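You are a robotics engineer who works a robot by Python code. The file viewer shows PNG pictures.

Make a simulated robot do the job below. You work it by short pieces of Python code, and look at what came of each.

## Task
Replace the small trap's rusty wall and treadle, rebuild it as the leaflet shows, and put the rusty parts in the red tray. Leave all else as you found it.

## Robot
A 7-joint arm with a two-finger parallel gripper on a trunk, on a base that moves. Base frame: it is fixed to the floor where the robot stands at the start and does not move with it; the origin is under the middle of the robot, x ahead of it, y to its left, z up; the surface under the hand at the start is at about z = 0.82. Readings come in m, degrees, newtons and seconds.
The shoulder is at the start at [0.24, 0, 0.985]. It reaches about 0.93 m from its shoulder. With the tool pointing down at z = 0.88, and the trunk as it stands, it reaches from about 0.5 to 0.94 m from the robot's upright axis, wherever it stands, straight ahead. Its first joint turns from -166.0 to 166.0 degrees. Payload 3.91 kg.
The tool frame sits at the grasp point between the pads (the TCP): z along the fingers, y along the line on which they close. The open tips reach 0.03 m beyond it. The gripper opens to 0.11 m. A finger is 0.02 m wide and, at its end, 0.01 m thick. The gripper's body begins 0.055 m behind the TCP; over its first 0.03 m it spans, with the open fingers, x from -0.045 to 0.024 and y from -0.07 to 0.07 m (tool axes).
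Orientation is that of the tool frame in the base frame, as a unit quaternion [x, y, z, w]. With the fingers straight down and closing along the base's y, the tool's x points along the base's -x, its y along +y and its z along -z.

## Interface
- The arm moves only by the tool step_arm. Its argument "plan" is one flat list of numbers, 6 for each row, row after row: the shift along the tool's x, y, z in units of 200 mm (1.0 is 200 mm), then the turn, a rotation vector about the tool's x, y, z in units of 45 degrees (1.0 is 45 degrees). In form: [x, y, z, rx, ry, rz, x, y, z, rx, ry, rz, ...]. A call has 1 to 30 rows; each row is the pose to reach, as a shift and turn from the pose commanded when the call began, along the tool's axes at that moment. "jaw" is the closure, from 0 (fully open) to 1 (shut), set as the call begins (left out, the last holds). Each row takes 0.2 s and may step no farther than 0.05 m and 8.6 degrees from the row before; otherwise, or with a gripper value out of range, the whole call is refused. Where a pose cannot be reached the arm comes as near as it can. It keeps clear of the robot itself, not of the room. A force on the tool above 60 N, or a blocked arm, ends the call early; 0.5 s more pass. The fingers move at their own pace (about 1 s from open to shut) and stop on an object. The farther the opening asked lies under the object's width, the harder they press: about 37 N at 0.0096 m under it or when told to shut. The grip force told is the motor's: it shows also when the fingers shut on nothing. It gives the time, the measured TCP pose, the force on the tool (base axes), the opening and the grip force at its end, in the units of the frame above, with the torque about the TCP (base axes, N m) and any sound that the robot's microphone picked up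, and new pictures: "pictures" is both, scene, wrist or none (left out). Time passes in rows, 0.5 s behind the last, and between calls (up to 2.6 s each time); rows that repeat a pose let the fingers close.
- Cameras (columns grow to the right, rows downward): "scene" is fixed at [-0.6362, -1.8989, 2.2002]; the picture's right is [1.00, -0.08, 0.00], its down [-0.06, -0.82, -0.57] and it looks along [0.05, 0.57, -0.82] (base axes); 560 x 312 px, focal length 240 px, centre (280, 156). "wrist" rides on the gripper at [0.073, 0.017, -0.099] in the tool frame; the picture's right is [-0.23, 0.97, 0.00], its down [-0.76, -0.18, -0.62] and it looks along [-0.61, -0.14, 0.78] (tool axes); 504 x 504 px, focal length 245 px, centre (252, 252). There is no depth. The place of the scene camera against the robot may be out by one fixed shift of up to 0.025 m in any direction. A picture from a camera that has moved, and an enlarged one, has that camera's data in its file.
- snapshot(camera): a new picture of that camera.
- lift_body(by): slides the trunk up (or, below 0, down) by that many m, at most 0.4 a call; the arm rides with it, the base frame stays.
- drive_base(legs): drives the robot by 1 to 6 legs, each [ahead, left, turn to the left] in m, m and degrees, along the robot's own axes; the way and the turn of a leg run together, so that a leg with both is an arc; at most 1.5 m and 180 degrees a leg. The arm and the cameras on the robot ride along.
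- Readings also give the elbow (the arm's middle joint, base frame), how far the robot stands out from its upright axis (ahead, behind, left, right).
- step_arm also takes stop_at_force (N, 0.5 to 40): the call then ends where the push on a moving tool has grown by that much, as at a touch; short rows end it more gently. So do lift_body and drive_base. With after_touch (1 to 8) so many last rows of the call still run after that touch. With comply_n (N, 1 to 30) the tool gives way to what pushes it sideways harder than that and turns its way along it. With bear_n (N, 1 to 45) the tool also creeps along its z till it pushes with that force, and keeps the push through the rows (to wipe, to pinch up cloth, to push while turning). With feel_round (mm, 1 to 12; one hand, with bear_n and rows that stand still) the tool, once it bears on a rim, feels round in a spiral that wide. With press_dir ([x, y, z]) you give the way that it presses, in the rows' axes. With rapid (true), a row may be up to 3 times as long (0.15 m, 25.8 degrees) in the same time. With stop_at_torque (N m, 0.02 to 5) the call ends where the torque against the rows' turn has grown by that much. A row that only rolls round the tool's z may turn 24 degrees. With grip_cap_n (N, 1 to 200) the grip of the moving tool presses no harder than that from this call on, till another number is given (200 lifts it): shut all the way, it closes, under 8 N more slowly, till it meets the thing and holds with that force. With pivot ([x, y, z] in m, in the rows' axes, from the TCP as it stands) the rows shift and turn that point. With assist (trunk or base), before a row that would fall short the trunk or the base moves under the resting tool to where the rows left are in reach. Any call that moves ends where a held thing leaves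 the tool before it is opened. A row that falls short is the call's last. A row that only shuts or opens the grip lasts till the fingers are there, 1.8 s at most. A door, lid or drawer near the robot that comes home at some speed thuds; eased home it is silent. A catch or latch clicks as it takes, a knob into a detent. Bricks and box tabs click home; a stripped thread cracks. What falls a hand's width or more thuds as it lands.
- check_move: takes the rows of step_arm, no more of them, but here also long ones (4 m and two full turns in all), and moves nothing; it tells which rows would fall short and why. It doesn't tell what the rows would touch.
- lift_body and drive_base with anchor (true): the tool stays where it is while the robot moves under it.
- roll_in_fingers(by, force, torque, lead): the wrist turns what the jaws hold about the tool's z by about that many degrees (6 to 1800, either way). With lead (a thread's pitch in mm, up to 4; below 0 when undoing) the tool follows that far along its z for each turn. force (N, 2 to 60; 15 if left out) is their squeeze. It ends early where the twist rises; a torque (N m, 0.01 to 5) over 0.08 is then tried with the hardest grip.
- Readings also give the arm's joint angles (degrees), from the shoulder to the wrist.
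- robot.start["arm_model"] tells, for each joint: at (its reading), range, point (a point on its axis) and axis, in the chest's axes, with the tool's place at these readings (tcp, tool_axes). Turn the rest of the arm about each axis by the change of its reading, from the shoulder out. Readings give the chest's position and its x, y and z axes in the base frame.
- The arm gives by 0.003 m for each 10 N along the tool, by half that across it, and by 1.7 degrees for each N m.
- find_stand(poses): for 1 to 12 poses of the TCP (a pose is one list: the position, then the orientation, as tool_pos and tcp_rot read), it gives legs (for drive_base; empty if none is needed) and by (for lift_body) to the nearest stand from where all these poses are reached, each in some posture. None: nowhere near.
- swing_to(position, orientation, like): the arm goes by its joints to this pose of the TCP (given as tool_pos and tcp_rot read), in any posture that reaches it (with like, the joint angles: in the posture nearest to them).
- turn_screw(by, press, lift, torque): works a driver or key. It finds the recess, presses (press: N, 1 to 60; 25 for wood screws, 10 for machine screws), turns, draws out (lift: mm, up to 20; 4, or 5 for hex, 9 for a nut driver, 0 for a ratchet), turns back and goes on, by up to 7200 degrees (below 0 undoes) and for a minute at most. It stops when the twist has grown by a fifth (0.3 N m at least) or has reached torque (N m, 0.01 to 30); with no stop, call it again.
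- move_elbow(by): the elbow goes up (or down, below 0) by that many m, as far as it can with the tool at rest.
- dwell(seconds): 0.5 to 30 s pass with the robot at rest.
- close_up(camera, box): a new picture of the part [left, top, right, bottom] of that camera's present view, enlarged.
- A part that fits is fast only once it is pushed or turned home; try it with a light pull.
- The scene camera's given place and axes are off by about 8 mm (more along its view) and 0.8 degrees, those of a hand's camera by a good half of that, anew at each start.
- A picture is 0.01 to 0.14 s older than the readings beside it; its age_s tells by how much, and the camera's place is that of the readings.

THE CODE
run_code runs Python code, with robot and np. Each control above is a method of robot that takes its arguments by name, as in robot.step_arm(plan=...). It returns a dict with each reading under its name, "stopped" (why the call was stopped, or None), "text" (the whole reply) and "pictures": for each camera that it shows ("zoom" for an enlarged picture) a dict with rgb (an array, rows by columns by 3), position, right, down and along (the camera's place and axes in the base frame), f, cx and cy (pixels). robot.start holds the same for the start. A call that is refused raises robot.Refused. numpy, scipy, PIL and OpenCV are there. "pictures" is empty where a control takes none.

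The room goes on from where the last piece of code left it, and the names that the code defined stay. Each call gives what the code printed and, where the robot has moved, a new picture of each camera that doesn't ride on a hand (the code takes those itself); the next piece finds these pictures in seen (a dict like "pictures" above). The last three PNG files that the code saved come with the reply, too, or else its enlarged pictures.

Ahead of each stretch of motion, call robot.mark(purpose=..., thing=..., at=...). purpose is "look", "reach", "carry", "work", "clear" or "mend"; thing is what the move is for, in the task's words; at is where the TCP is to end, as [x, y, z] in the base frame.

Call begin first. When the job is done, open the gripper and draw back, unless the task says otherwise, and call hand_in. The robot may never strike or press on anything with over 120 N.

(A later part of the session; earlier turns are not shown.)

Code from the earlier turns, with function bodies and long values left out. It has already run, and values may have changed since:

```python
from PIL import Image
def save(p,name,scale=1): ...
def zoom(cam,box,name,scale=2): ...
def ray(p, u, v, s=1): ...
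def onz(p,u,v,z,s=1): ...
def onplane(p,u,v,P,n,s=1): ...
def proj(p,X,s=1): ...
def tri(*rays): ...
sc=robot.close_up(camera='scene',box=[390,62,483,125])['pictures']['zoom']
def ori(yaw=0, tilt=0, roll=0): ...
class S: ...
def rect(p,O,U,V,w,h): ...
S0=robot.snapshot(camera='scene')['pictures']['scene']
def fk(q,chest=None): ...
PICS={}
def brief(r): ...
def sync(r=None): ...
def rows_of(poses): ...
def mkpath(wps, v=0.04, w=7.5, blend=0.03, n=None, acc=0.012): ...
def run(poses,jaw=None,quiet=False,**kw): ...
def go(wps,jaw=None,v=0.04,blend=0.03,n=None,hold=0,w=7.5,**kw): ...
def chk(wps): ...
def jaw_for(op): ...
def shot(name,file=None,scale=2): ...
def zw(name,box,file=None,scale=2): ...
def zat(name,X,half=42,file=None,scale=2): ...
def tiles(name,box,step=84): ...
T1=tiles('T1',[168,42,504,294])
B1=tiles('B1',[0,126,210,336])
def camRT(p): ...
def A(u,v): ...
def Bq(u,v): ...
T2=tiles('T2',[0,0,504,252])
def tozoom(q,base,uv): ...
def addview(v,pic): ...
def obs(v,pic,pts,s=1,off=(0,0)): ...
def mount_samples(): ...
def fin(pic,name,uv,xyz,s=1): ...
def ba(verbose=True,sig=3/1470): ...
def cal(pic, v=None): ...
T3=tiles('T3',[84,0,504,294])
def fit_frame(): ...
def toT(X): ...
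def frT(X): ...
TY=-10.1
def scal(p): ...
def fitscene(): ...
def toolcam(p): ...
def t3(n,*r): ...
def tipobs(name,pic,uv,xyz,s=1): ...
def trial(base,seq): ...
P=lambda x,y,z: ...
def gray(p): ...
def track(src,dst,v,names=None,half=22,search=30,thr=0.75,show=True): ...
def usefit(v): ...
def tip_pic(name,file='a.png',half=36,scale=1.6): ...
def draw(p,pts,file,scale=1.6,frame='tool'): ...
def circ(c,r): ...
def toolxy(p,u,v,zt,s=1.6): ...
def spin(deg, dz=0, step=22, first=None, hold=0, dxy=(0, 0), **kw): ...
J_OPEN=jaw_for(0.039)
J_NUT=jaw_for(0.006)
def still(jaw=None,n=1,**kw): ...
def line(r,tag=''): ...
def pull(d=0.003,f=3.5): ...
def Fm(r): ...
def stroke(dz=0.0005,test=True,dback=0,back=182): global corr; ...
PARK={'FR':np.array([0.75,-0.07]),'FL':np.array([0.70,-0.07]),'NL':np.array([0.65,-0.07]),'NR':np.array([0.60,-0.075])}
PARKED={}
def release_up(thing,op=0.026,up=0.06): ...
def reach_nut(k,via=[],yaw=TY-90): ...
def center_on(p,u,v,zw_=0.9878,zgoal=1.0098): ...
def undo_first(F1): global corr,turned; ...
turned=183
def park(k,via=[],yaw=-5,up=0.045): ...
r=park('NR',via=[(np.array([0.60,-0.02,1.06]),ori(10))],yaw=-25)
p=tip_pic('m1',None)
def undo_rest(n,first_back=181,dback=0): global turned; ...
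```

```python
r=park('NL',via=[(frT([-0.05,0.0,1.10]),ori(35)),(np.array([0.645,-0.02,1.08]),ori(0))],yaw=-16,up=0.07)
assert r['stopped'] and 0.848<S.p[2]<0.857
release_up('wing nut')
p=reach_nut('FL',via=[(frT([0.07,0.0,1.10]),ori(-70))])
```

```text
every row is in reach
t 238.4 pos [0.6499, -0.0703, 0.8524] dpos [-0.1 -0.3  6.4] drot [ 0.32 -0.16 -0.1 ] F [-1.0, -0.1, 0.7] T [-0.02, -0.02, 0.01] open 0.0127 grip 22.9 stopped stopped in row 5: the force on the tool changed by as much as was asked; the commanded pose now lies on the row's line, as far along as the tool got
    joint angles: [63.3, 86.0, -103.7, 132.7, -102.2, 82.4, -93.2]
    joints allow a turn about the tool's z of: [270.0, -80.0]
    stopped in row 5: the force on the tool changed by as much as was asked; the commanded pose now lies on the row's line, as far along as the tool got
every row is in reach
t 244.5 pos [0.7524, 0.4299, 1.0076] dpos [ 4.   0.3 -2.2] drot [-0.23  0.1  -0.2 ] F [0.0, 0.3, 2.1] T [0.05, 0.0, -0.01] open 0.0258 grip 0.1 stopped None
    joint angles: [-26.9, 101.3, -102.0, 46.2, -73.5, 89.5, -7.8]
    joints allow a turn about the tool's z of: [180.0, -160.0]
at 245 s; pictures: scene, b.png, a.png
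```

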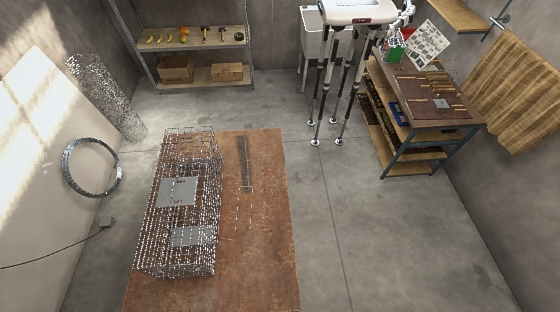

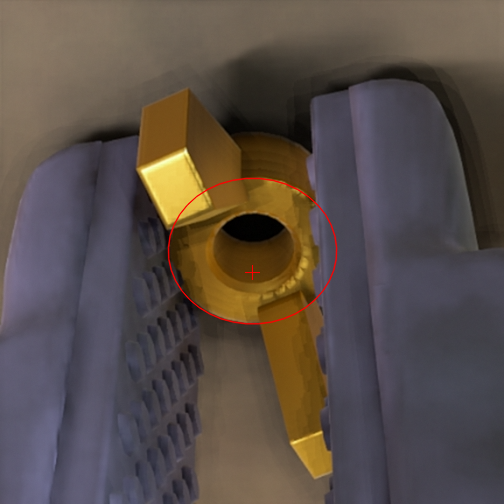

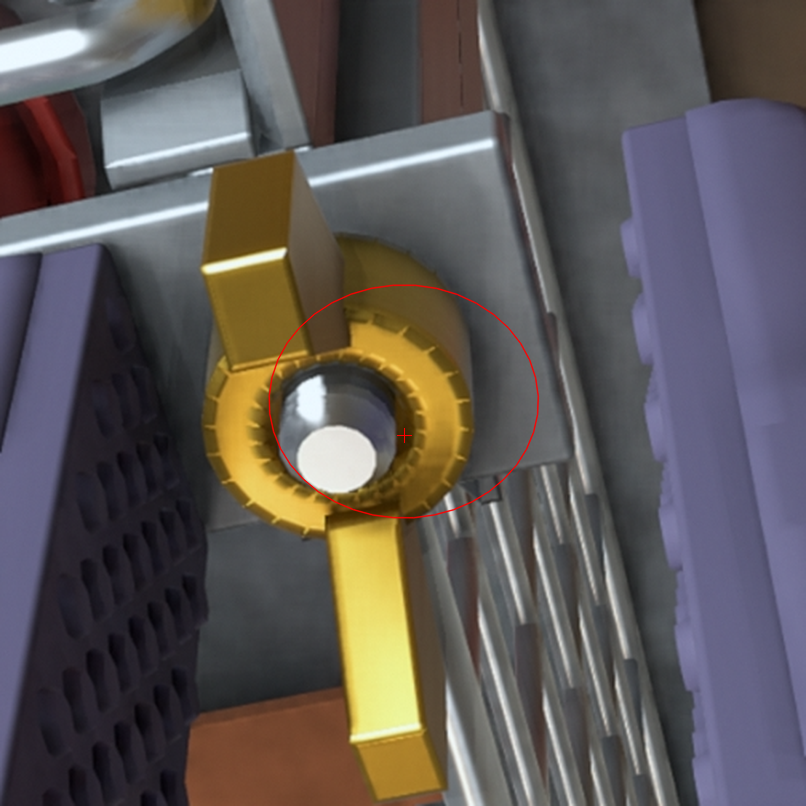

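```python
T10=tiles('T10',[0,0,504,336])
center_on(p,336,459,zgoal=1.0105)
p=tip_pic('m0',None);draw(p,[[0,0,0.0215],circ([0,0,0.0245],0.007)],'b.png',1.0)
undo_first(159)
p=tip_pic('m1',None);draw(p,[[0,0,0.0215],circ([0,0,0.0245],0.007)],'a.png',1.0)
```

```text
offset [ 0.425  -3.4249 19.8   ]
shut t 246.6 pos [0.7496, 0.4318, 1.0077] F [1.48, 0.14, 0.47] T [0.0, 0.01, 0.07] op 0.0131 g 22.5 q7 -7.0  
first t 249.3 pos [0.7498, 0.4321, 1.0094] F [6.92, 5.39, -0.37] T [0.19, -0.08, -0.01] op 0.0125 g 19.9 q7 -165.0
at 249 s; pictures: scene, b.png, a.png
```

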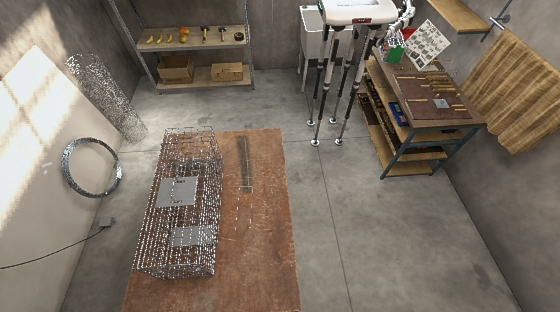

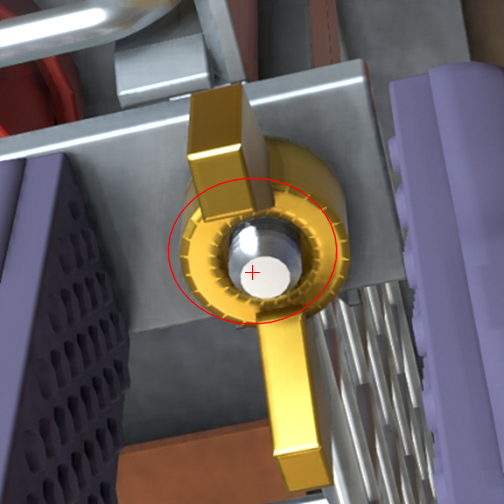

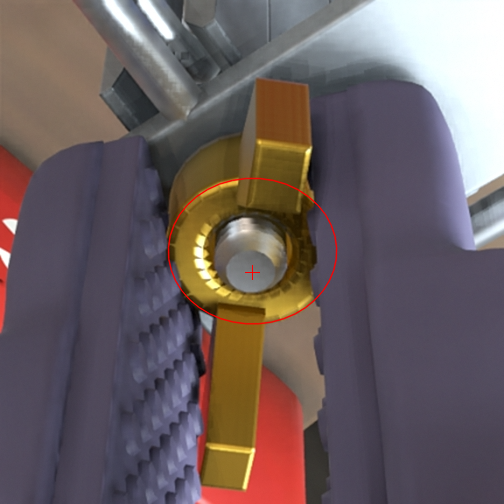

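```python
corr=np.array([0.0009,0.0007]);turned=137
for i in range(7):
    b=206 if i==0 else 182
    free=stroke(test=(i==6),back=b,dback=0.0007 if i==0 else 0);turned+=b
print(turned,free)
p=tip_pic('m2',None);draw(p,[[0,0,0.0215],circ([0,0,0.0245],0.007)],'a.png',1.0)
```

```text
turn t 257.5 pos [0.7494, 0.4319, 1.0106] F [2.1, 1.0, 0.7] T [0.02, -0.04, -0.03] op 0.013 g 22.9 q7 -165.4  
turn t 264.6 pos [0.7491, 0.4314, 1.0108] F [-1.0, -2.7, -0.4] T [-0.11, 0.03, -0.01] op 0.0128 g 22.4 q7 -165.7  
turn t 271.6 pos [0.7495, 0.4317, 1.0106] F [0.0, -1.0, 0.3] T [0.03, -0.01, -0.04] op 0.013 g 23.0 q7 -165.5  
turn t 278.0 pos [0.7487, 0.4319, 1.0133] F [0.0, 0.0, 3.0] T [0.03, -0.03, -0.05] op 0.0125 g 22.5 q7 -165.4  
turn t 285.0 pos [0.7495, 0.4311, 1.014] F [0.4, 0.0, 3.0] T [-0.01, -0.07, -0.03] op 0.0125 g 22.0 q7 -165.8  
turn t 291.9 pos [0.75, 0.4321, 1.0115] F [0.6, 2.7, -0.1] T [0.03, 0.01, -0.03] op 0.0123 g 20.8 q7 -165.5  
turn t 298.8 pos [0.7499, 0.4316, 1.0134] F [-0.35, 0.07, 0.13] T [0.0, -0.05, 0.02] op 0.0121 g 20.4 q7 -165.8  
pull t 299.9 pos [0.7499, 0.4316, 1.0134] F [1.0, -0.5, 0.4] T [-0.01, 0.01, -0.01] op 0.0121 g 21.0 q7 -165.7  STOP
1435 False
at 300 s; pictures: scene, a.png
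```

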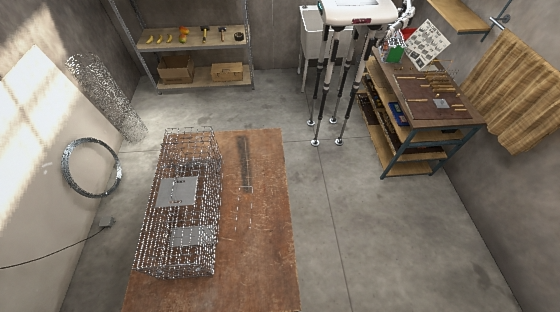

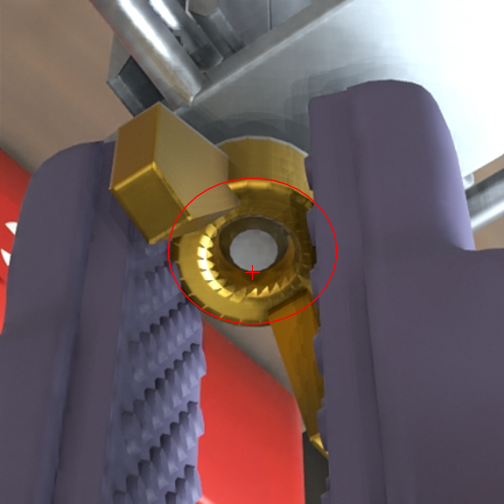

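```python
still(J_OPEN);spin(-160,step=23,pictures='none',quiet=True);still(J_NUT)
line(spin(70,dz=0.0002,step=20,pictures='none',quiet=True),'turn')
free=pull();print(free)
p=tip_pic('m2',None);draw(p,[[0,0,0.0215],circ([0,0,0.0245],0.007)],'a.png',1.0)
```

```text
turn t 305.9 pos [0.7493, 0.4313, 1.014] F [-0.1, 0.1, 0.5] T [0.01, 0.0, 0.0] op 0.0131 g 22.4 q7 -75.8  
pull t 306.8 pos [0.7486, 0.4326, 1.0159] F [-0.5, -0.9, -0.8] T [-0.05, 0.02, 0.03] op 0.0131 g 22.3 q7 -75.8  
True
at 307 s; pictures: scene, a.png
```

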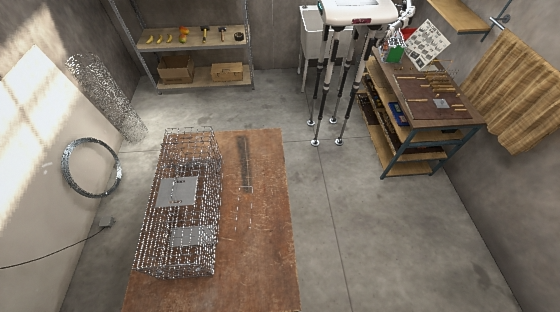

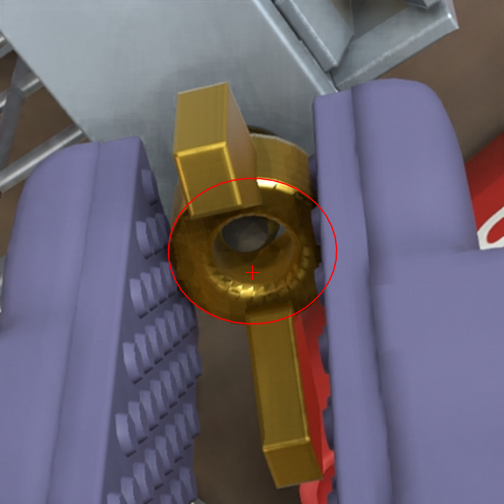

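```python
r=park('FL',via=[(frT([0.07,0.0,1.10]),ori(-15)),(np.array([0.70,-0.02,1.08]),ori(-7))],yaw=-7,up=0.07)
assert r['stopped'] and 0.848<S.p[2]<0.857
release_up('wing nut')
pg=frT([0,0.0005,1.043])
robot.mark(purpose='reach',thing='roof',at=list(pg))
wps=[(np.array([S.p[0],S.p[1],1.11]),S.R),(pg+[0,0,0.07],ori(TY-90)),(pg,ori(TY-90),0.018)]
assert 'every row' in chk(wps)['text']
go(wps,blend=[0.05,0.03],w=8,pictures='none')
T11=tiles('T11',[0,0,504,336]);save(PICS['T11_base'],'a.png',2)
```

```text
every row is in reach
t 313.5 pos [0.7003, -0.0694, 0.8521] dpos [0.3 0.6 6.1] drot [-0.22  0.13 -0.22] F [-1.6, -0.2, 0.8] T [0.03, 0.0, -0.03] open 0.0131 grip 21.9 stopped stopped in row 5: the force on the tool changed by as much as was asked; the commanded pose now lies on the row's line, as far along as the tool got
    joint angles: [58.9, 85.3, -101.3, 123.6, -100.2, 83.5, -107.0]
    joints allow a turn about the tool's z of: [290.0, -60.0]
    stopped in row 5: the force on the tool changed by as much as was asked; the commanded pose now lies on the row's line, as far along as the tool got
every row is in reach
t 319.6 pos [0.6436, 0.2512, 1.0419] dpos [-0.  -0.5 -1.1] drot [-0.1  -0.23  0.12] F [0.3, 0.2, -0.7] T [-0.05, 0.0, -0.01] open 0.0259 grip 0.1 stopped None
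    joint angles: [8.8, 105.3, -85.9, 105.9, -74.3, 89.7, 17.7]
    joints allow a turn about the tool's z of: [160.0, -190.0]
at 320 s; pictures: scene, b.png, a.png
```

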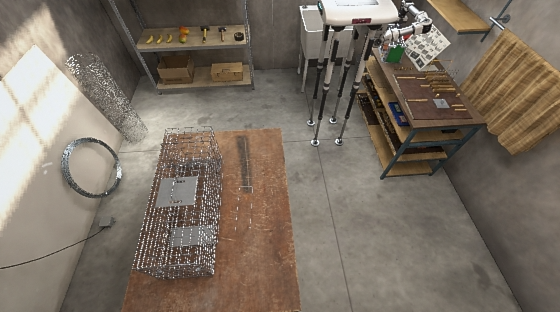

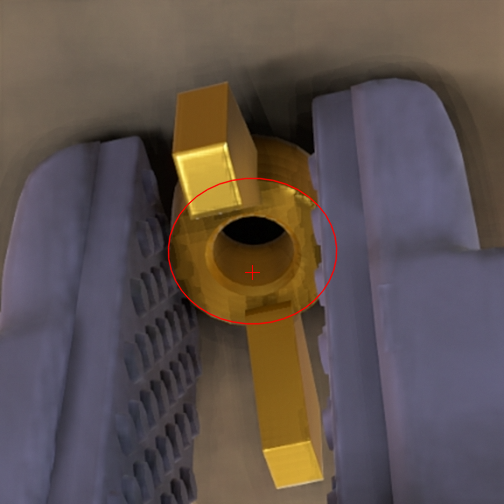

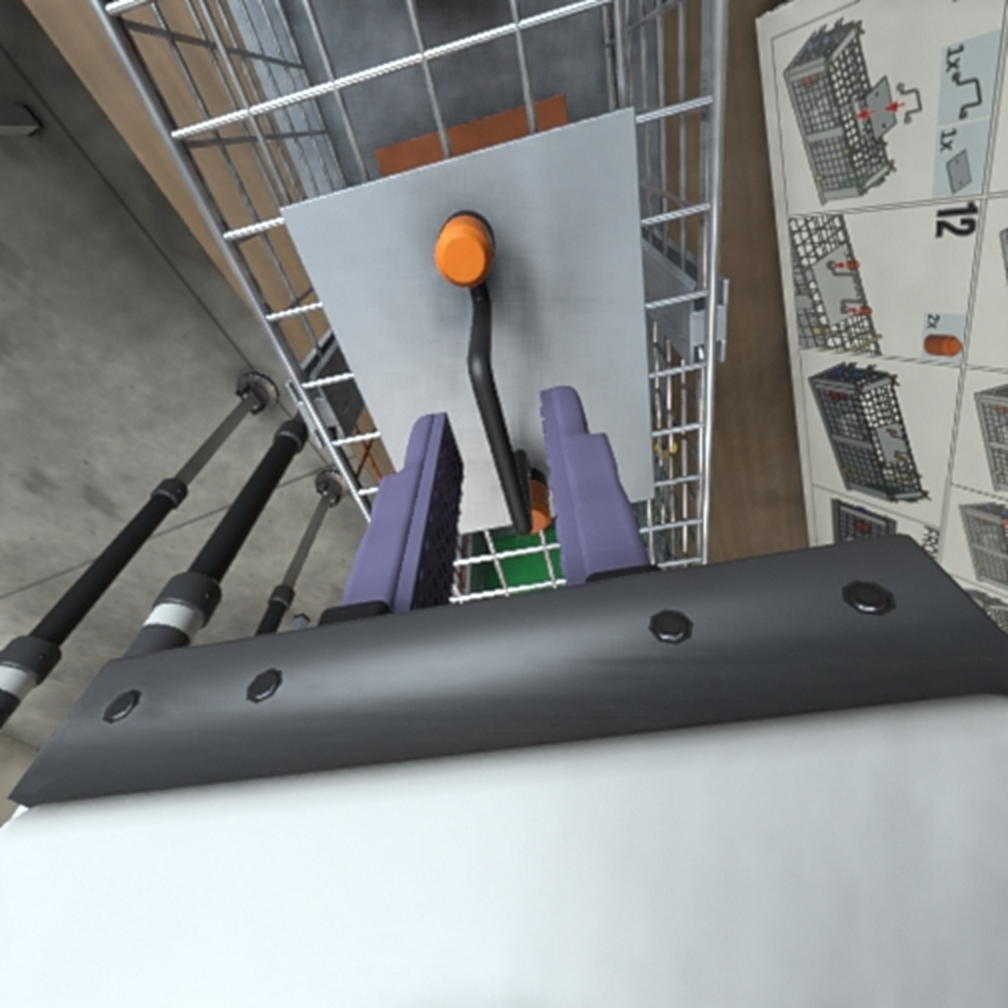

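```python
b=toolcam(PICS['T11_base'])
for uv in [(484,385),(521,515)]: print(onz(b,*uv,0.0105,2)*1000)
print([ (onz(b,*uv,0.0612,2)*1000).round(1) for uv in [(283,209),(634,108),(653,498)]])
robot.mark(purpose='work',thing='roof',at=list(S.p+[0,0,0.03]))
line(still(1.0,n=3),'shut')
ROOF_GRIP=(S.p.copy(),S.R);ROOF_READ=dict(S.last)
T12=tiles('T12',[0,0,504,336])
r=go([(S.p+[0,0,0.006],S.R)],n=4,hold=3,stop_at_force=7,pictures='none')
shot('W13','a.png',1.6)
```

```text
[23.8863  1.682  10.5   ]
[-17.6231   2.021   10.5   ]
[array([ 65.8, -47. ,  61.2]), array([65.8, 50.8, 61.2]), array([-63. ,  50.3,  61.2])]
shut t 320.7 pos [0.6431, 0.2521, 1.0438] F [0.11, 0.12, 0.26] T [0.0, 0.01, -0.01] op 0.0047 g 36.3 q7 17.7  
t 322.3 pos [0.6431, 0.2512, 1.0473] dpos [-0.5 -0.5 -1.7] drot [-0.09 -0.07  0.12] F [-0.3, -0.4, -5.2] T [0.0, 0.02, 0.07] open 0.0047 grip 37.0 stopped None
    mean force: [-0.72, -0.14, -4.7]
    joint angles: [8.9, 105.7, -85.5, 105.5, -73.8, 90.2, 17.3]
    joints allow a turn about the tool's z of: [160.0, -190.0]
at 322 s; pictures: scene, a.png
```

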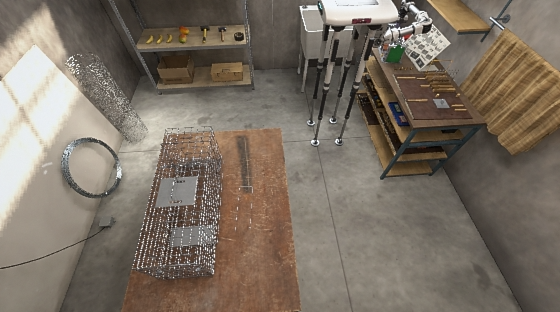

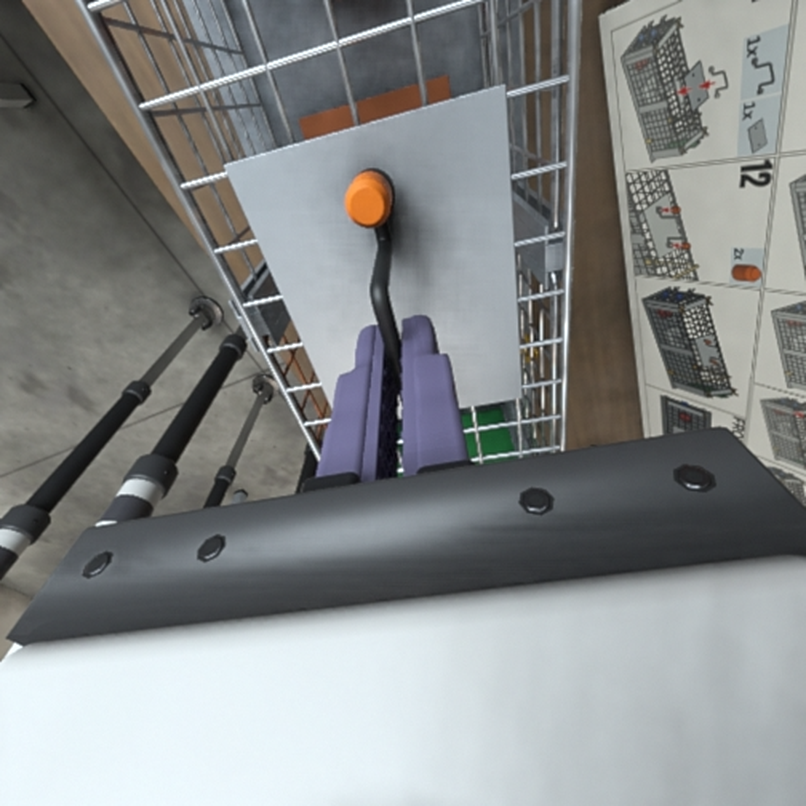

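```python
robot.mark(purpose='carry',thing='roof',at=[0.64,-0.365,0.91])
r=go([(ROOF_GRIP[0]+[0,0,0.022],S.R)],n=4,hold=2,stop_at_force=6,pictures='none')
T14=tiles('T14',[0,0,504,336]);save(PICS['T14_base'],'a.png',1.6)
zs=robot.close_up(camera='scene',box=[372,18,424,70])['pictures']['zoom'];save(zs,'b.png',2)
for k in ['r1e_a','r1e_b','r3_a','r3_b','r3_c','r4_c']: print(k,S.X[k])
B1c=cal(B1,'v1');scc=scal(sc)
for n,uv in dict(r1n_a=(602,210),r1n_b=(636,203),r1f_a=(816,603),r1f_b=(838,599),r2f_a=(163,705),r2f_b=(183,701)).items(): print(n,onz(B1c,*uv,0.840))
for n,uv in dict(r1n=(217,190),r1f=(437,187),r2n=(352,470),r2f=(590,467),rim1=(165,146),rim2=(428,700)).items(): print(n,onz(scc,*uv,0.840,2.5))
print('rim',[onz(B1c,*uv,0.845) for uv in [(762,113),(0,257)]])
```

```text
t 323.7 pos [0.6444, 0.2528, 1.0656] dpos [0.8 1.1 0.6] drot [-0.1  -0.23  0.12] F [-0.3, 0.3, -5.4] T [0.04, 0.03, 0.02] open 0.0047 grip 37.2 stopped None
    mean force: [-0.38, -0.17, -4.59]
    joint angles: [8.8, 106.9, -84.0, 104.6, -72.3, 91.5, 17.0]
    joints allow a turn about the tool's z of: [160.0, -190.0]
r1e_a [ 0.7255 -0.2228  0.8353]
r1e_b [ 0.7242 -0.2106  0.8393]
r3_a [ 0.7336 -0.2409  0.8357]
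r3_b [ 0.7318 -0.2279  0.8404]
r3_c [ 0.8044 -0.2413  0.8407]
r4_c [ 0.7981 -0.3404  0.841 ]
r1n_a [ 0.564  -0.2098  0.84  ]
r1n_b [ 0.5646 -0.1973  0.84  ]
r1f_a [ 0.7232 -0.2196  0.84  ]
r1f_b [ 0.7236 -0.21    0.84  ]
r2f_a [ 0.7056 -0.5155  0.84  ]
r2f_b [ 0.7058 -0.5056  0.84  ]
r1n [ 0.5637 -0.2075  0.84  ]
r1f [ 0.7232 -0.2192  0.84  ]
r2n [ 0.5447 -0.5046  0.84  ]
r2f [ 0.7034 -0.5166  0.84  ]
rim1 [ 0.5446 -0.1539  0.84  ]
rim2 [ 0.5095 -0.7136  0.84  ]
rim [array([ 0.5475, -0.1378,  0.845 ]), array([ 0.5302, -0.4157,  0.845 ])]
at 324 s; pictures: scene, a.png, b.png
```

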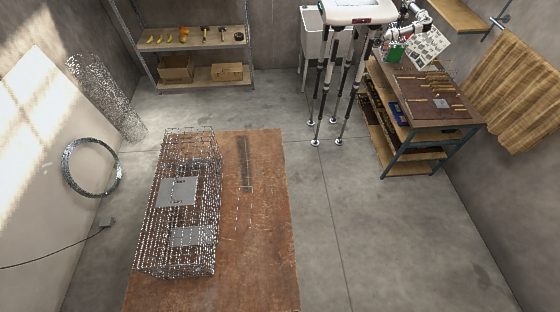

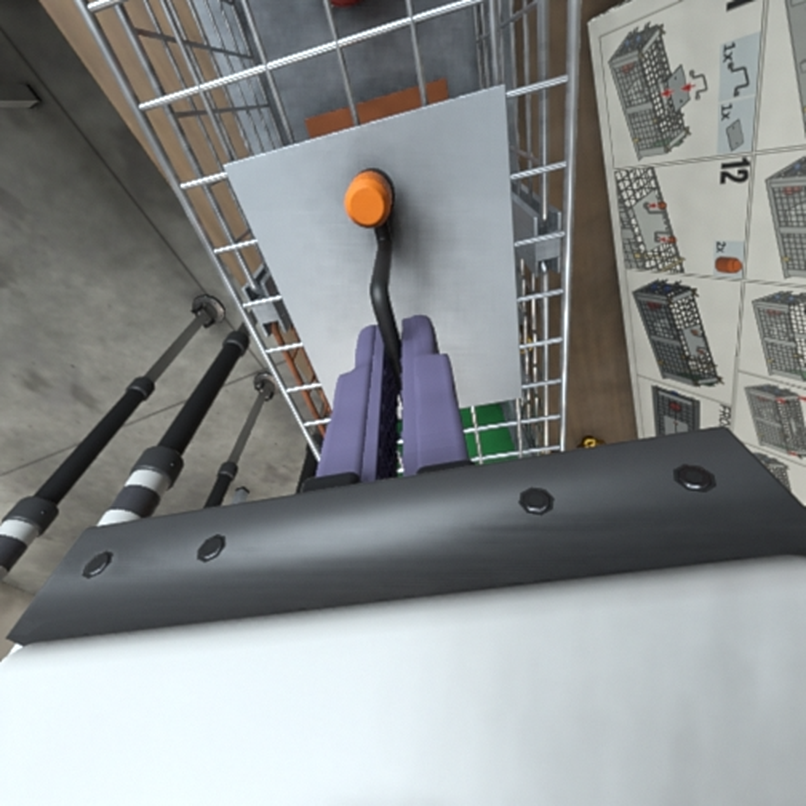

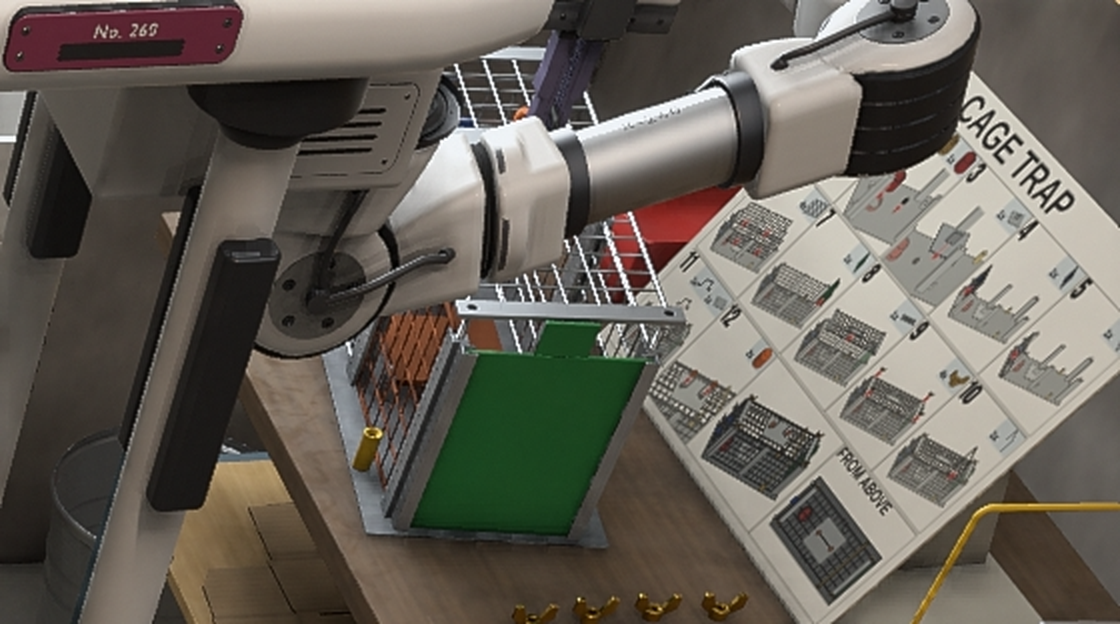

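```python
ROOF_HOVER=(S.p.copy(),S.R)
pr=np.array([0.636,-0.358,0])
wps=[(S.p+[0,0,0.055],S.R,0.02),(pr+[0,0.05,1.12],ori(-93.7),0.035),(pr+[0,0,1.0],ori(-93.7),0.03),(pr+[0,0,0.922],ori(-93.7),0.025)]
assert 'every row' in chk(wps)['text']
go(wps,blend=[0.025,0.06,0.03],pictures='none')
shot('W15','a.png',1.6)
zs=robot.close_up(camera='scene',box=[385,62,478,114])['pictures']['zoom'];save(zs,'b.png',2)
```

```text
every row is in reach
t 329.7 pos [0.6349, -0.3581, 0.9205] dpos [-1.1 -0.1 -1.5] drot [-0.08  0.08 -0.03] F [0.4, -0.1, -4.5] T [0.03, 0.01, 0.02] open 0.0047 grip 37.3 stopped None
    joint angles: [98.9, 90.3, -92.8, 119.6, -91.2, 87.5, -65.5]
    joints allow a turn about the tool's z of: [240.0, -100.0]
at 330 s; pictures: scene, a.png, b.png
```

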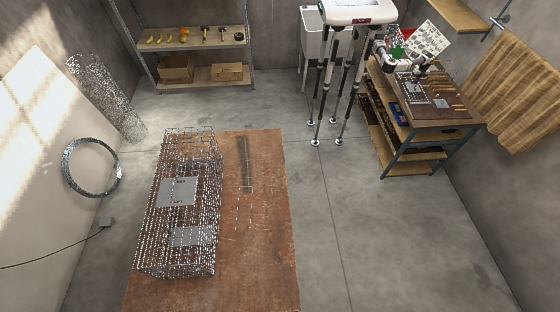

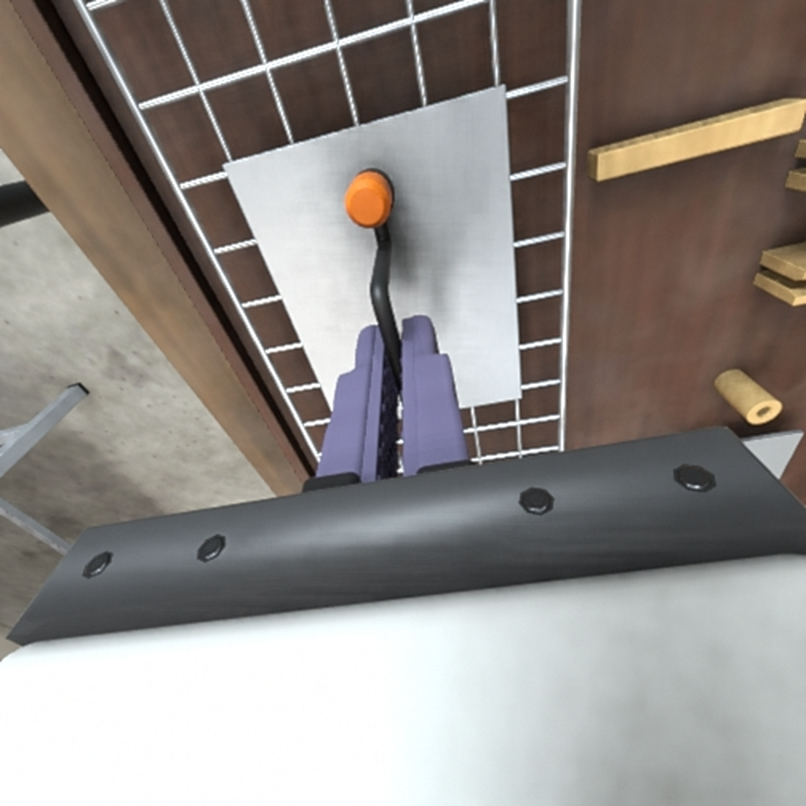

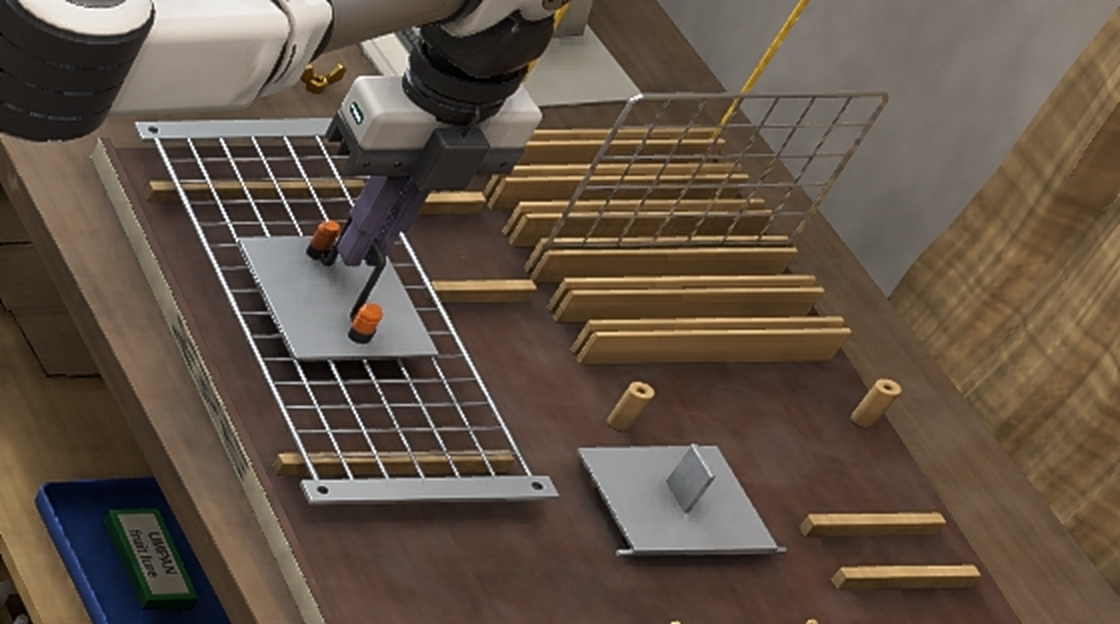

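```python
r=go([(pr+[0,0,0.902],S.R)],n=7,stop_at_force=4.5,pictures='none')
ROOF_PARK=(S.p.copy(),S.R)
T2c=cal(T2,'v2');T1c=cal(T1,'v1');T3c=cal(T3,'v3')
print(S.X['tray_nr'])
for z in (0.88,0.885):
  print(z)
  for n,(P_,u,v) in dict(nr=(T2c,2024+183,563),fl=(T2c,2024+520,986),nl=(T1c,1016+803,150+873),right_a=(T2c,2024+165,620),right_b=(T2c,2024+90,950),far_a=(T2c,2024+200,1060),far_b=(T2c,2024+480,998),left_a=(T2c,2024+860,445),left_b=(T2c,2024+560,930),near_a=(T2c,2024+260,541),near_b=(T2c,2024+740,418)).items(): print('  ',n,onz(P_,u,v,z))
for n,(P_,u,v) in dict(bot_fl=(T2c,2024+470,884),bot_far=(T2c,2024+100,970),out_nr=(T2c,2024+112,450),out_r=(T2c,2024+47,820),out_near=(T2c,2024+675,290)).items(): print(n,onz(P_,u,v,0.822))
L2c=cal(PICS['W2'],'v2')
nL=np.cross(S.X['leaf_l']-S.X['leaf_i'],[0.035,1,0]);print(S.X['leaf_br'],S.X['leaf_i'],S.X['leaf_l'])
for uv in [(668,112),(738,470),(287,556)]: print(onplane(L2c,*uv,S.X['leaf_br'],np.cross([0.5,0,0.866],[0.035,1,0]),2))
```

```text
t 331.4 pos [0.6351, -0.3576, 0.9106] dpos [-0.9  0.4  8.6] drot [-0.08  0.08 -0.03] F [-0.3, -0.3, -3.9] T [0.02, 0.02, 0.0] open 0.0047 grip 37.2 stopped stopped in row 6: the force on the tool changed by as much as was asked; the commanded pose now lies on the row's line, as far along as the tool got
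    joint angles: [98.9, 89.7, -94.0, 119.5, -92.3, 86.8, -65.4]
    joints allow a turn about the tool's z of: [240.0, -100.0]
    stopped in row 6: the force on the tool changed by as much as was asked; the commanded pose now lies on the row's line, as far along as the tool got
[0.8404 0.3592 0.8738]
0.88
   nr [0.8357 0.3563 0.88  ]
   fl [1.0609 0.5349 0.88  ]
   nl [0.839  0.5335 0.88  ]
   right_a [0.8523 0.3549 0.88  ]
   right_b [0.9832 0.3555 0.88  ]
   far_a [1.0641 0.4129 0.88  ]
   far_b [1.0631 0.5208 0.88  ]
   left_a [0.8533 0.5372 0.88  ]
   left_b [1.0314 0.5372 0.88  ]
   near_a [0.8351 0.3766 0.88  ]
   near_b [0.8358 0.4982 0.88  ]
0.885
   nr [0.8317 0.354  0.885 ]
   fl [1.054  0.5303 0.885 ]
   nl [0.8351 0.5291 0.885 ]
   right_a [0.8481 0.3526 0.885 ]
   right_b [0.9773 0.3532 0.885 ]
   far_a [1.0571 0.4098 0.885 ]
   far_b [1.0561 0.5163 0.885 ]
   left_a [0.8491 0.5325 0.885 ]
   left_b [1.0249 0.5325 0.885 ]
   near_a [0.8311 0.374  0.885 ]
   near_b [0.8318 0.494  0.885 ]
bot_fl [1.0642 0.5384 0.822 ]
bot_far [1.0656 0.389  0.822 ]
out_nr [0.8389 0.3538 0.822 ]
out_r [0.9746 0.354  0.822 ]
out_near [0.8371 0.5066 0.822 ]
[ 0.8084 -0.1149  0.8253] [ 0.8134 -0.1071  0.8293] [ 0.8576 -0.1056  0.9042]
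[0.8096 0.3176 0.8012]
[0.9682 0.3299 1.0751]
[ 0.957  -0.1176  1.0829]
at 331 s; pictures: scene
```

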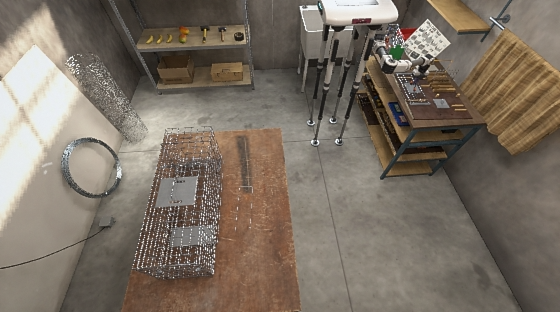

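```python
zs=robot.close_up(camera='scene',box=[420,0,513,52])['pictures']['zoom'];save(zs,'a.png',2)
im=Image.fromarray(PICS['W2']['rgb']);a=im.crop((440,240,504,330)).resize((512,720),Image.LANCZOS);b=im.crop((170,270,234,330)).resize((512,480),Image.LANCZOS)
m=Image.new('RGB',(1024,720));m.paste(a,(0,0));m.paste(b,(512,0));m.save('b.png')
S0c=scal(S0)
print('wall',onz(S0c,1335,515,0,3),onz(S0c,1567,930,0,3))
print('bench',onz(S0c,1243,380,.82,3),onz(S0c,1458,372,.82,3),'table far edge',onz(cal(PICS['W6'],'v6'),600,457,0.82,2))
```

```text
wall [ 1.2195 -0.7467  0.    ] [ 1.215  -1.9956  0.    ]
bench [ 0.49   -0.7785  0.82  ] [ 1.0494 -0.8023  0.82  ] table far edge [ 1.071  -0.1569  0.82  ]
at 331 s; pictures: a.png, b.png
```

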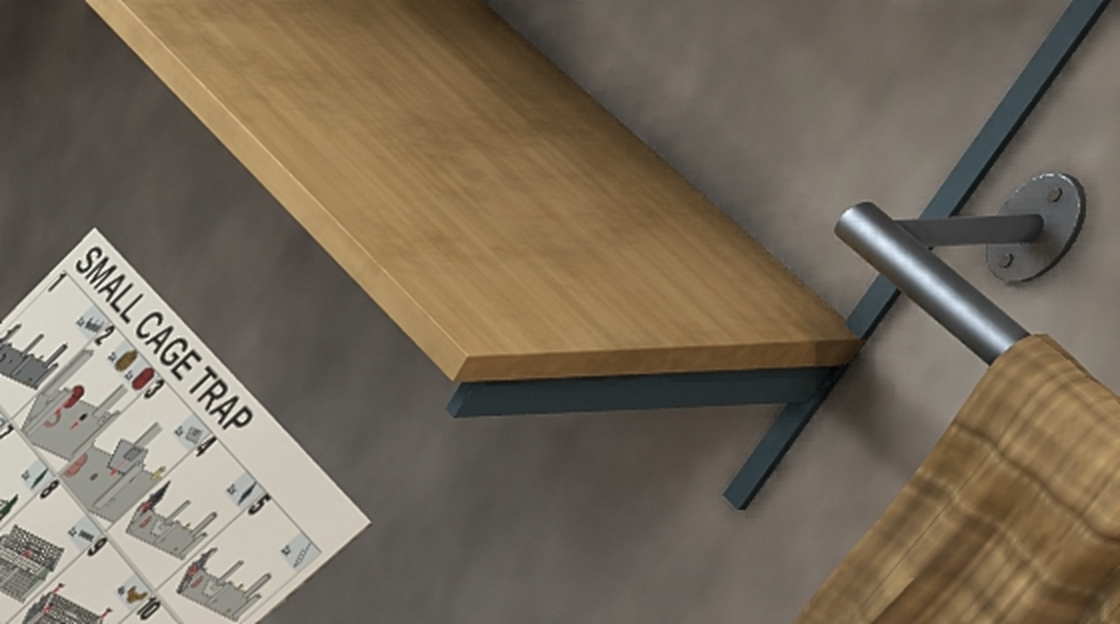

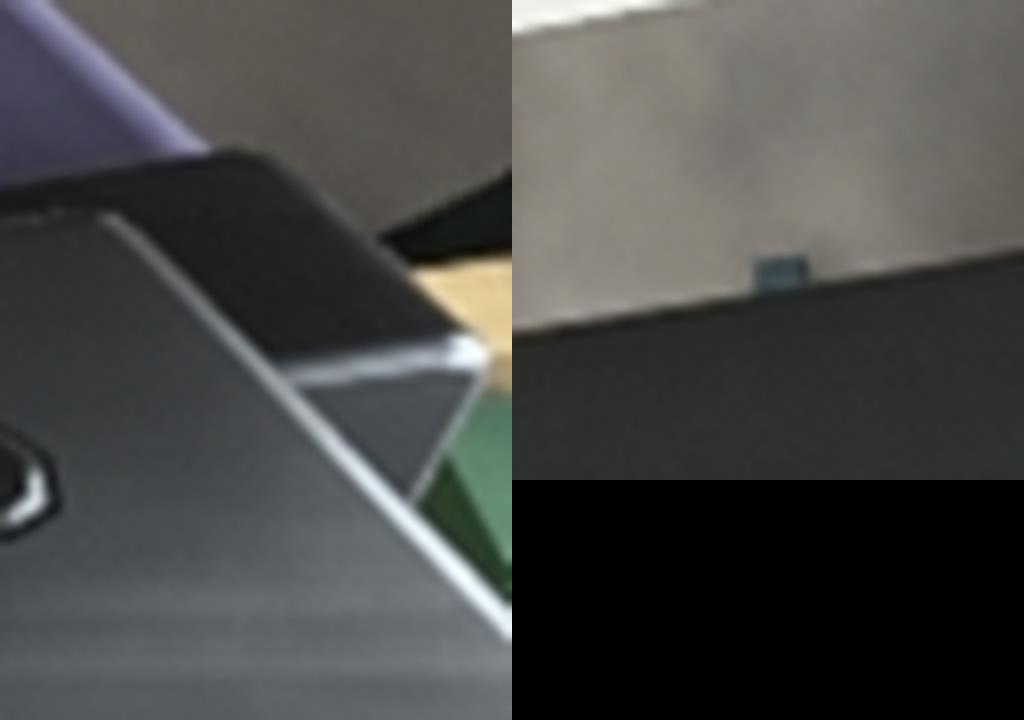

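```python
zc=scal(zs);W2c=cal(PICS['W2'],'v2')
X,e=tri(ray(zc,726,494,2),ray(W2c,170+(757-512)/8+3,270+258/8));print('rail bottom',X,e)
xw=X[0]+0.012
c=onplane(zc,862,340,[xw,0,0],[1,0,0],2);print('corner',c);f=onz(zc,470,357,c[2],2);print('front',f,onz(zc,108,0,c[2],2))
for uv in [(440+480/8,240+258/8),(440+500/8,240+345/8),(440+500/8,240+390/8)]: print(onplane(W2c,*uv,f,[1,0,0]))
print('leaflet top',onz(zc,94,228,1.083,2),onz(zc,370,522,1.083,2))
```

```text
rail bottom [ 1.2353 -0.0991  1.0796] [0.0005 0.0005]
corner [ 1.2473 -0.1079  1.1917]
front [ 0.9735 -0.1031  1.1917] [0.9701 0.4445 1.1917]
[0.9735 0.5018 1.1777]
[0.9735 0.4972 1.1951]
[0.9735 0.4931 1.2035]
leaflet top [0.9538 0.3108 1.083 ] [ 0.9616 -0.1156  1.083 ]
at 331 s; pictures: none, as the robot has not moved
```

```python
robot.mark(purpose='clear',thing='roof',at=list(S.p+[0,0,0.08]))
run([(S.p+[0,0,-0.0012],S.R)]*3,jaw=jaw_for(0.022),pictures='none',quiet=True)
line(S.last)
pw=frT([-0.072,-0.0461,0.9945])
robot.mark(purpose='reach',thing='rusty wall',at=list(pw))
wps=[(np.array([S.p[0],S.p[1],1.0]),S.R),(np.array([0.62,-0.05,1.085]),ori(TY-90)),(pw+[0,0,0.085],ori(TY-90)),(pw+[0,0,0.025],ori(TY-90),0.02)]
assert 'every row' in chk(wps)['text']
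go(wps,blend=[0.04,0.08,0.03],pictures='none')
T16=tiles('T16',[84,0,504,336]);save(PICS['T16_base'],'a.png',2)
```

```text
t 332.0 pos [0.6366, -0.3583, 0.9089] F [-0.25, -0.49, 0.14] T [0.01, 0.02, 0.04] op 0.0215 g 0.0 q7 -65.4  
every row is in reach
t 337.0 pos [0.565, 0.2173, 1.0202] dpos [ 0.4 -1.1  0.7] drot [ 0.06 -0.25 -0.13] F [-0.1, 0.5, -0.7] T [0.02, -0.01, 0.02] open 0.0215 grip 0.0 stopped None
    joint angles: [13.0, 107.3, -85.9, 122.3, -73.4, 84.1, 29.3]
    joints allow a turn about the tool's z of: [150.0, -200.0]
at 337 s; pictures: scene, a.png
```

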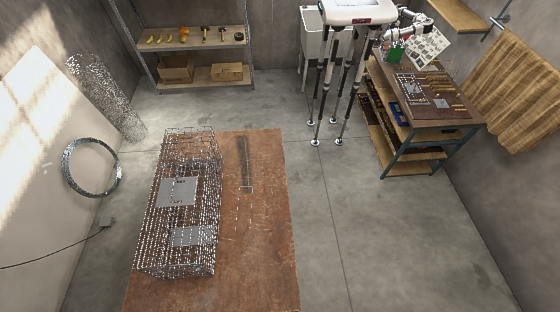

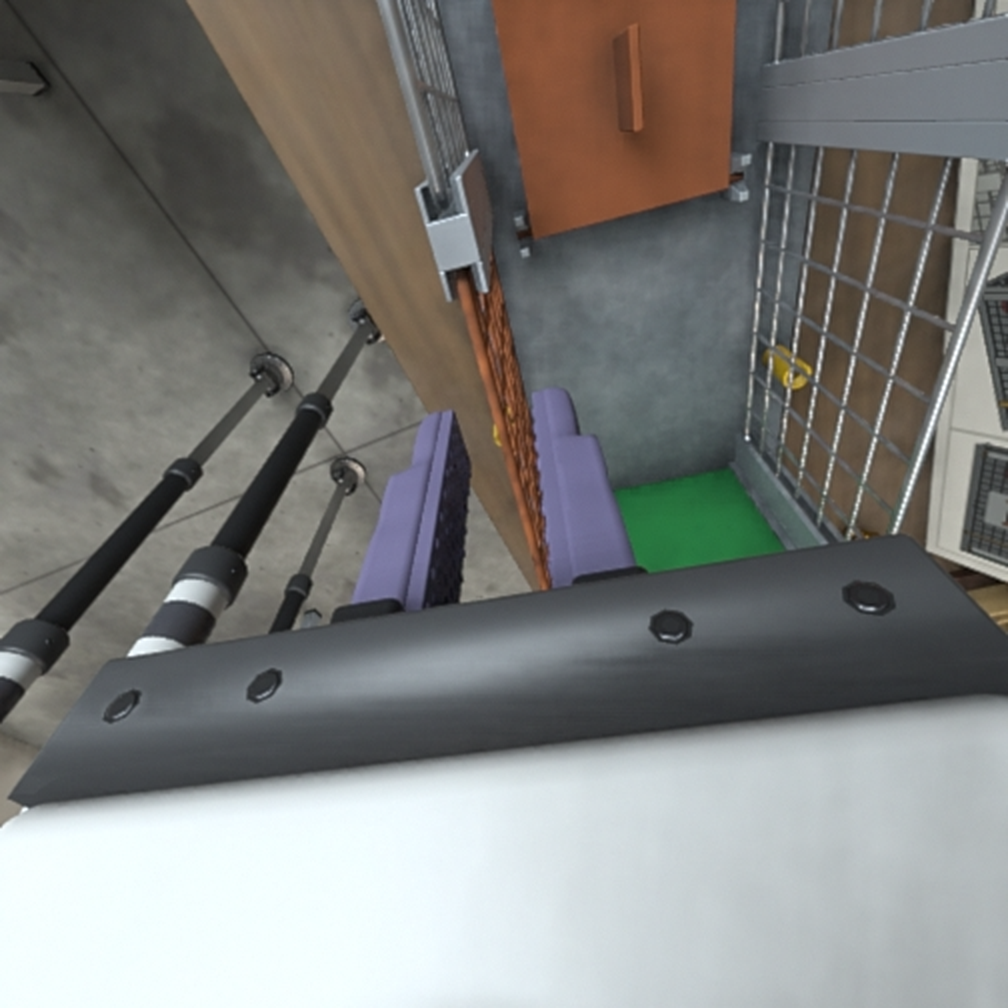

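```python
Image.fromarray(T16['rgb'][0:1500,650:1950]).save('a.png')
```

```text
at 337 s; pictures: a.png
```

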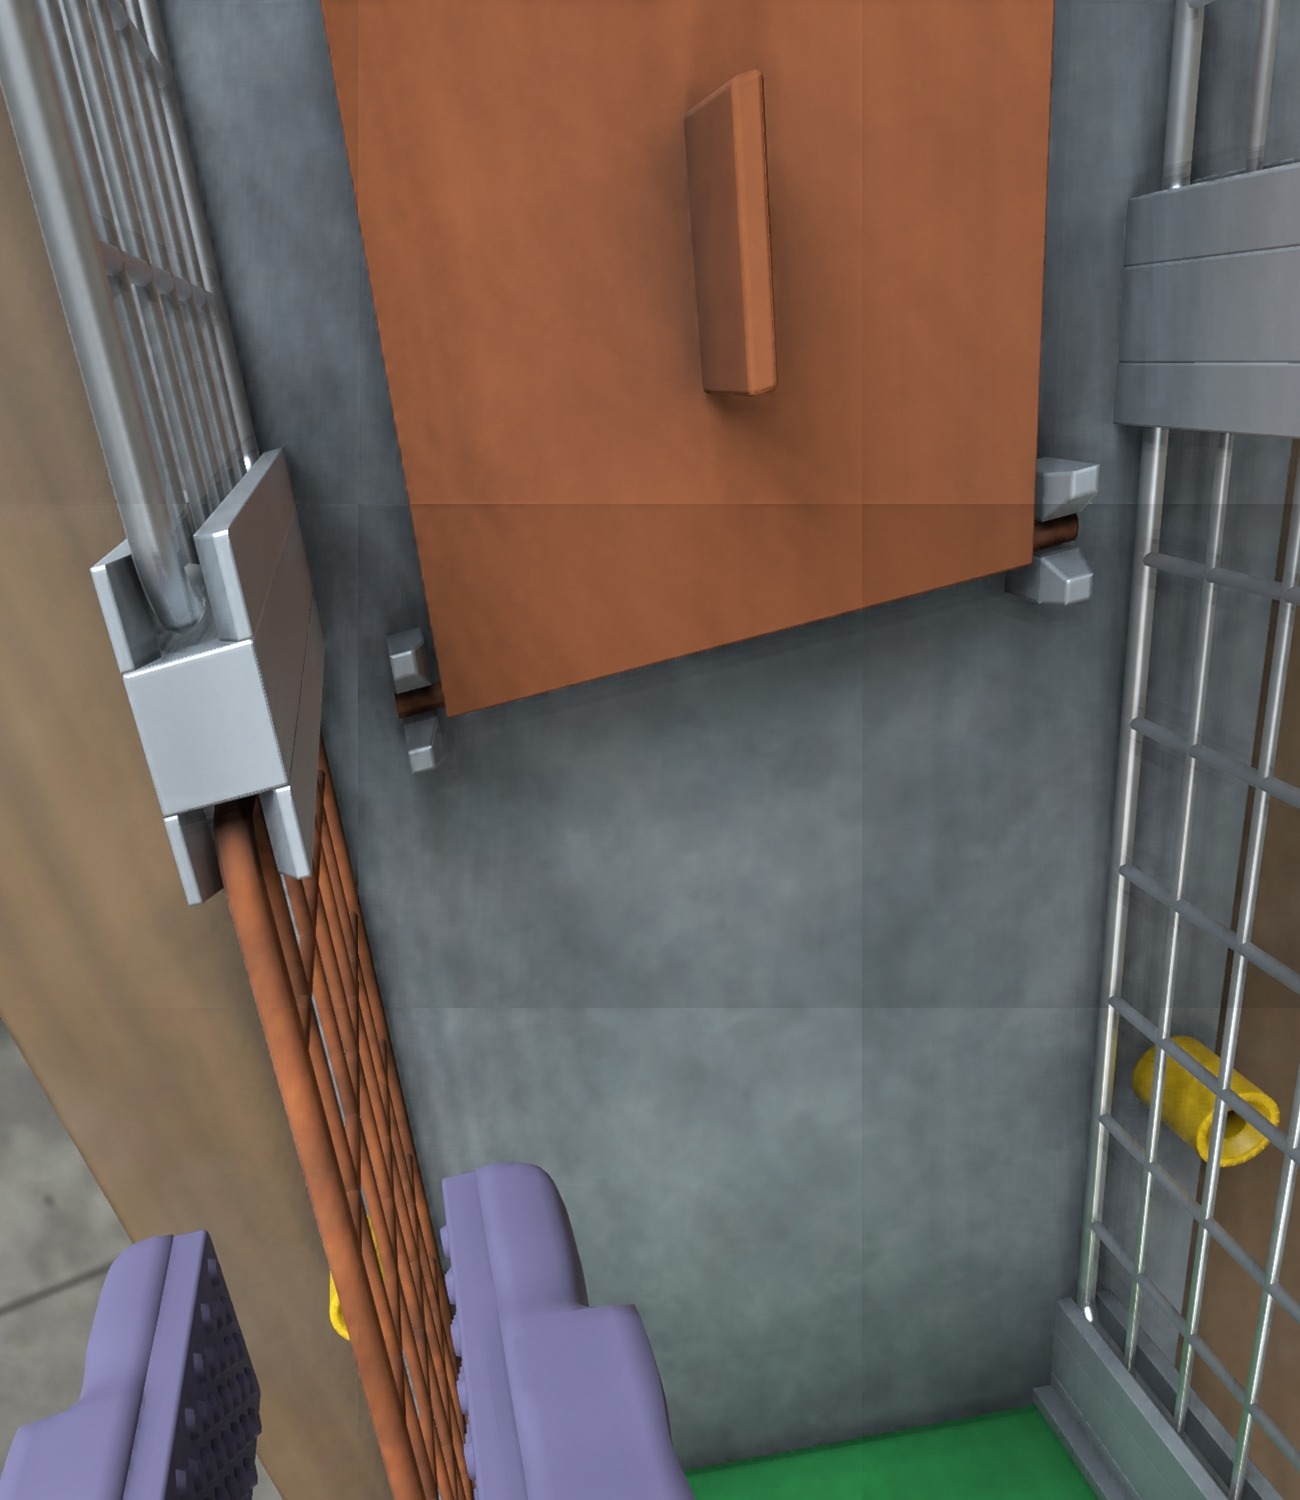

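```python
obs('v16',T16,dict(brk_a=(403,668),tube_f=(1237,1128)),1,(650,0))
ba(False)
c=cal(T16);tp,tR=S.C['v16'][2:]
print('tool',toT(tp)*1000,(tR*ori(TY-90).inv()).as_rotvec(degrees=True),'brk_a',toT(S.X['brk_a'])*1000)
def TT(c,u,v,z,off=(0,0),s=1): return (toT(onz(c,u+off[0],v+off[1],z,s))*1000).round(1)
o=(650,0)
for z in (0.974,):
    print('post',[TT(c,*uv,z,o) for uv in [(123,676),(252,641),(287,785),(163,816),(190,904),(312,875),(176,817),(273,790)]])
print('bar',[TT(c,*uv,0.971,o) for uv in [(235,840),(282,1030),(350,1310),(398,1490)]])
print('far post base',[TT(c,*uv,0.822,o) for uv in [(1128,198),(1124,266),(1119,363),(1115,424),(1060,1298),(1033,1393)]])
print('far wall wires',[TT(c,*uv,0.824,o) for uv in [(1152,560),(1138,723),(1126,870),(1115,1000),(1104,1118),(1095,1226)]])
print('brackets',[TT(c,*uv,0.838,o) for uv in [(403,668),(423,760),(1086,478),(1078,588)]])
print('treadle',[TT(c,*uv,0.832,o) for uv in [(447,717),(1031,564),(398,707),(1078,526),(705,392),(685,120)]],[TT(c,*uv,0.865,o) for uv in [(747,73),(763,390)]])
```

```text
tool [ -71.0536  -46.9599 1020.1023] [ 0.1629 -0.1263 -0.2573] brk_a [-53.243  -16.5108 844.1577]
post [array([-77.6,   7.9, 974. ]), array([-66. ,   7.8, 974. ]), array([-66. ,  -3.8, 974. ]), array([-77.7,  -3.7, 974. ]), array([-77.6, -11.6, 974. ]), array([-65.7, -11.8, 974. ]), array([-76.6,  -4. , 974. ]), array([-67.4,  -3.9, 974. ])]
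bar [array([-72.3,  -7.8, 971. ]), array([-72.7, -26.4, 971. ]), array([-73.6, -59.8, 971. ]), array([-73.8, -86.7, 971. ])]
far post base [array([ 66.9,  15.6, 822. ]), array([ 67. ,   7.5, 822. ]), array([ 67.2,  -4.7, 822. ]), array([ 67.2, -12.8, 822. ]), array([  67.8, -180.5,  822. ]), array([  62.9, -206.4,  822. ])]
far wall wires [array([ 74. , -33.5, 824. ]), array([ 73.9, -58.9, 824. ]), array([ 73.9, -84.8, 824. ]), array([  73.8, -110.3,  824. ]), array([  73.6, -135.9,  824. ]), array([  73.5, -161.9,  824. ])]
brackets [array([-53.4, -17.6, 838. ]), array([-53. , -32.1, 838. ]), array([ 56.7, -16.9, 838. ]), array([ 56.5, -32. , 838. ])]
treadle [array([-47.5, -27.6, 832. ]), array([ 51. , -27.8, 832. ]), array([-55.5, -24.1, 832. ]), array([ 58.3, -24.2, 832. ]), array([  0.4,   7.5, 832. ]), array([  0.3,  39.2, 832. ])] [array([  2. ,  40.1, 865. ]), array([  1.9,   7.8, 865. ])]
at 337 s; pictures: none, as the robot has not moved
```

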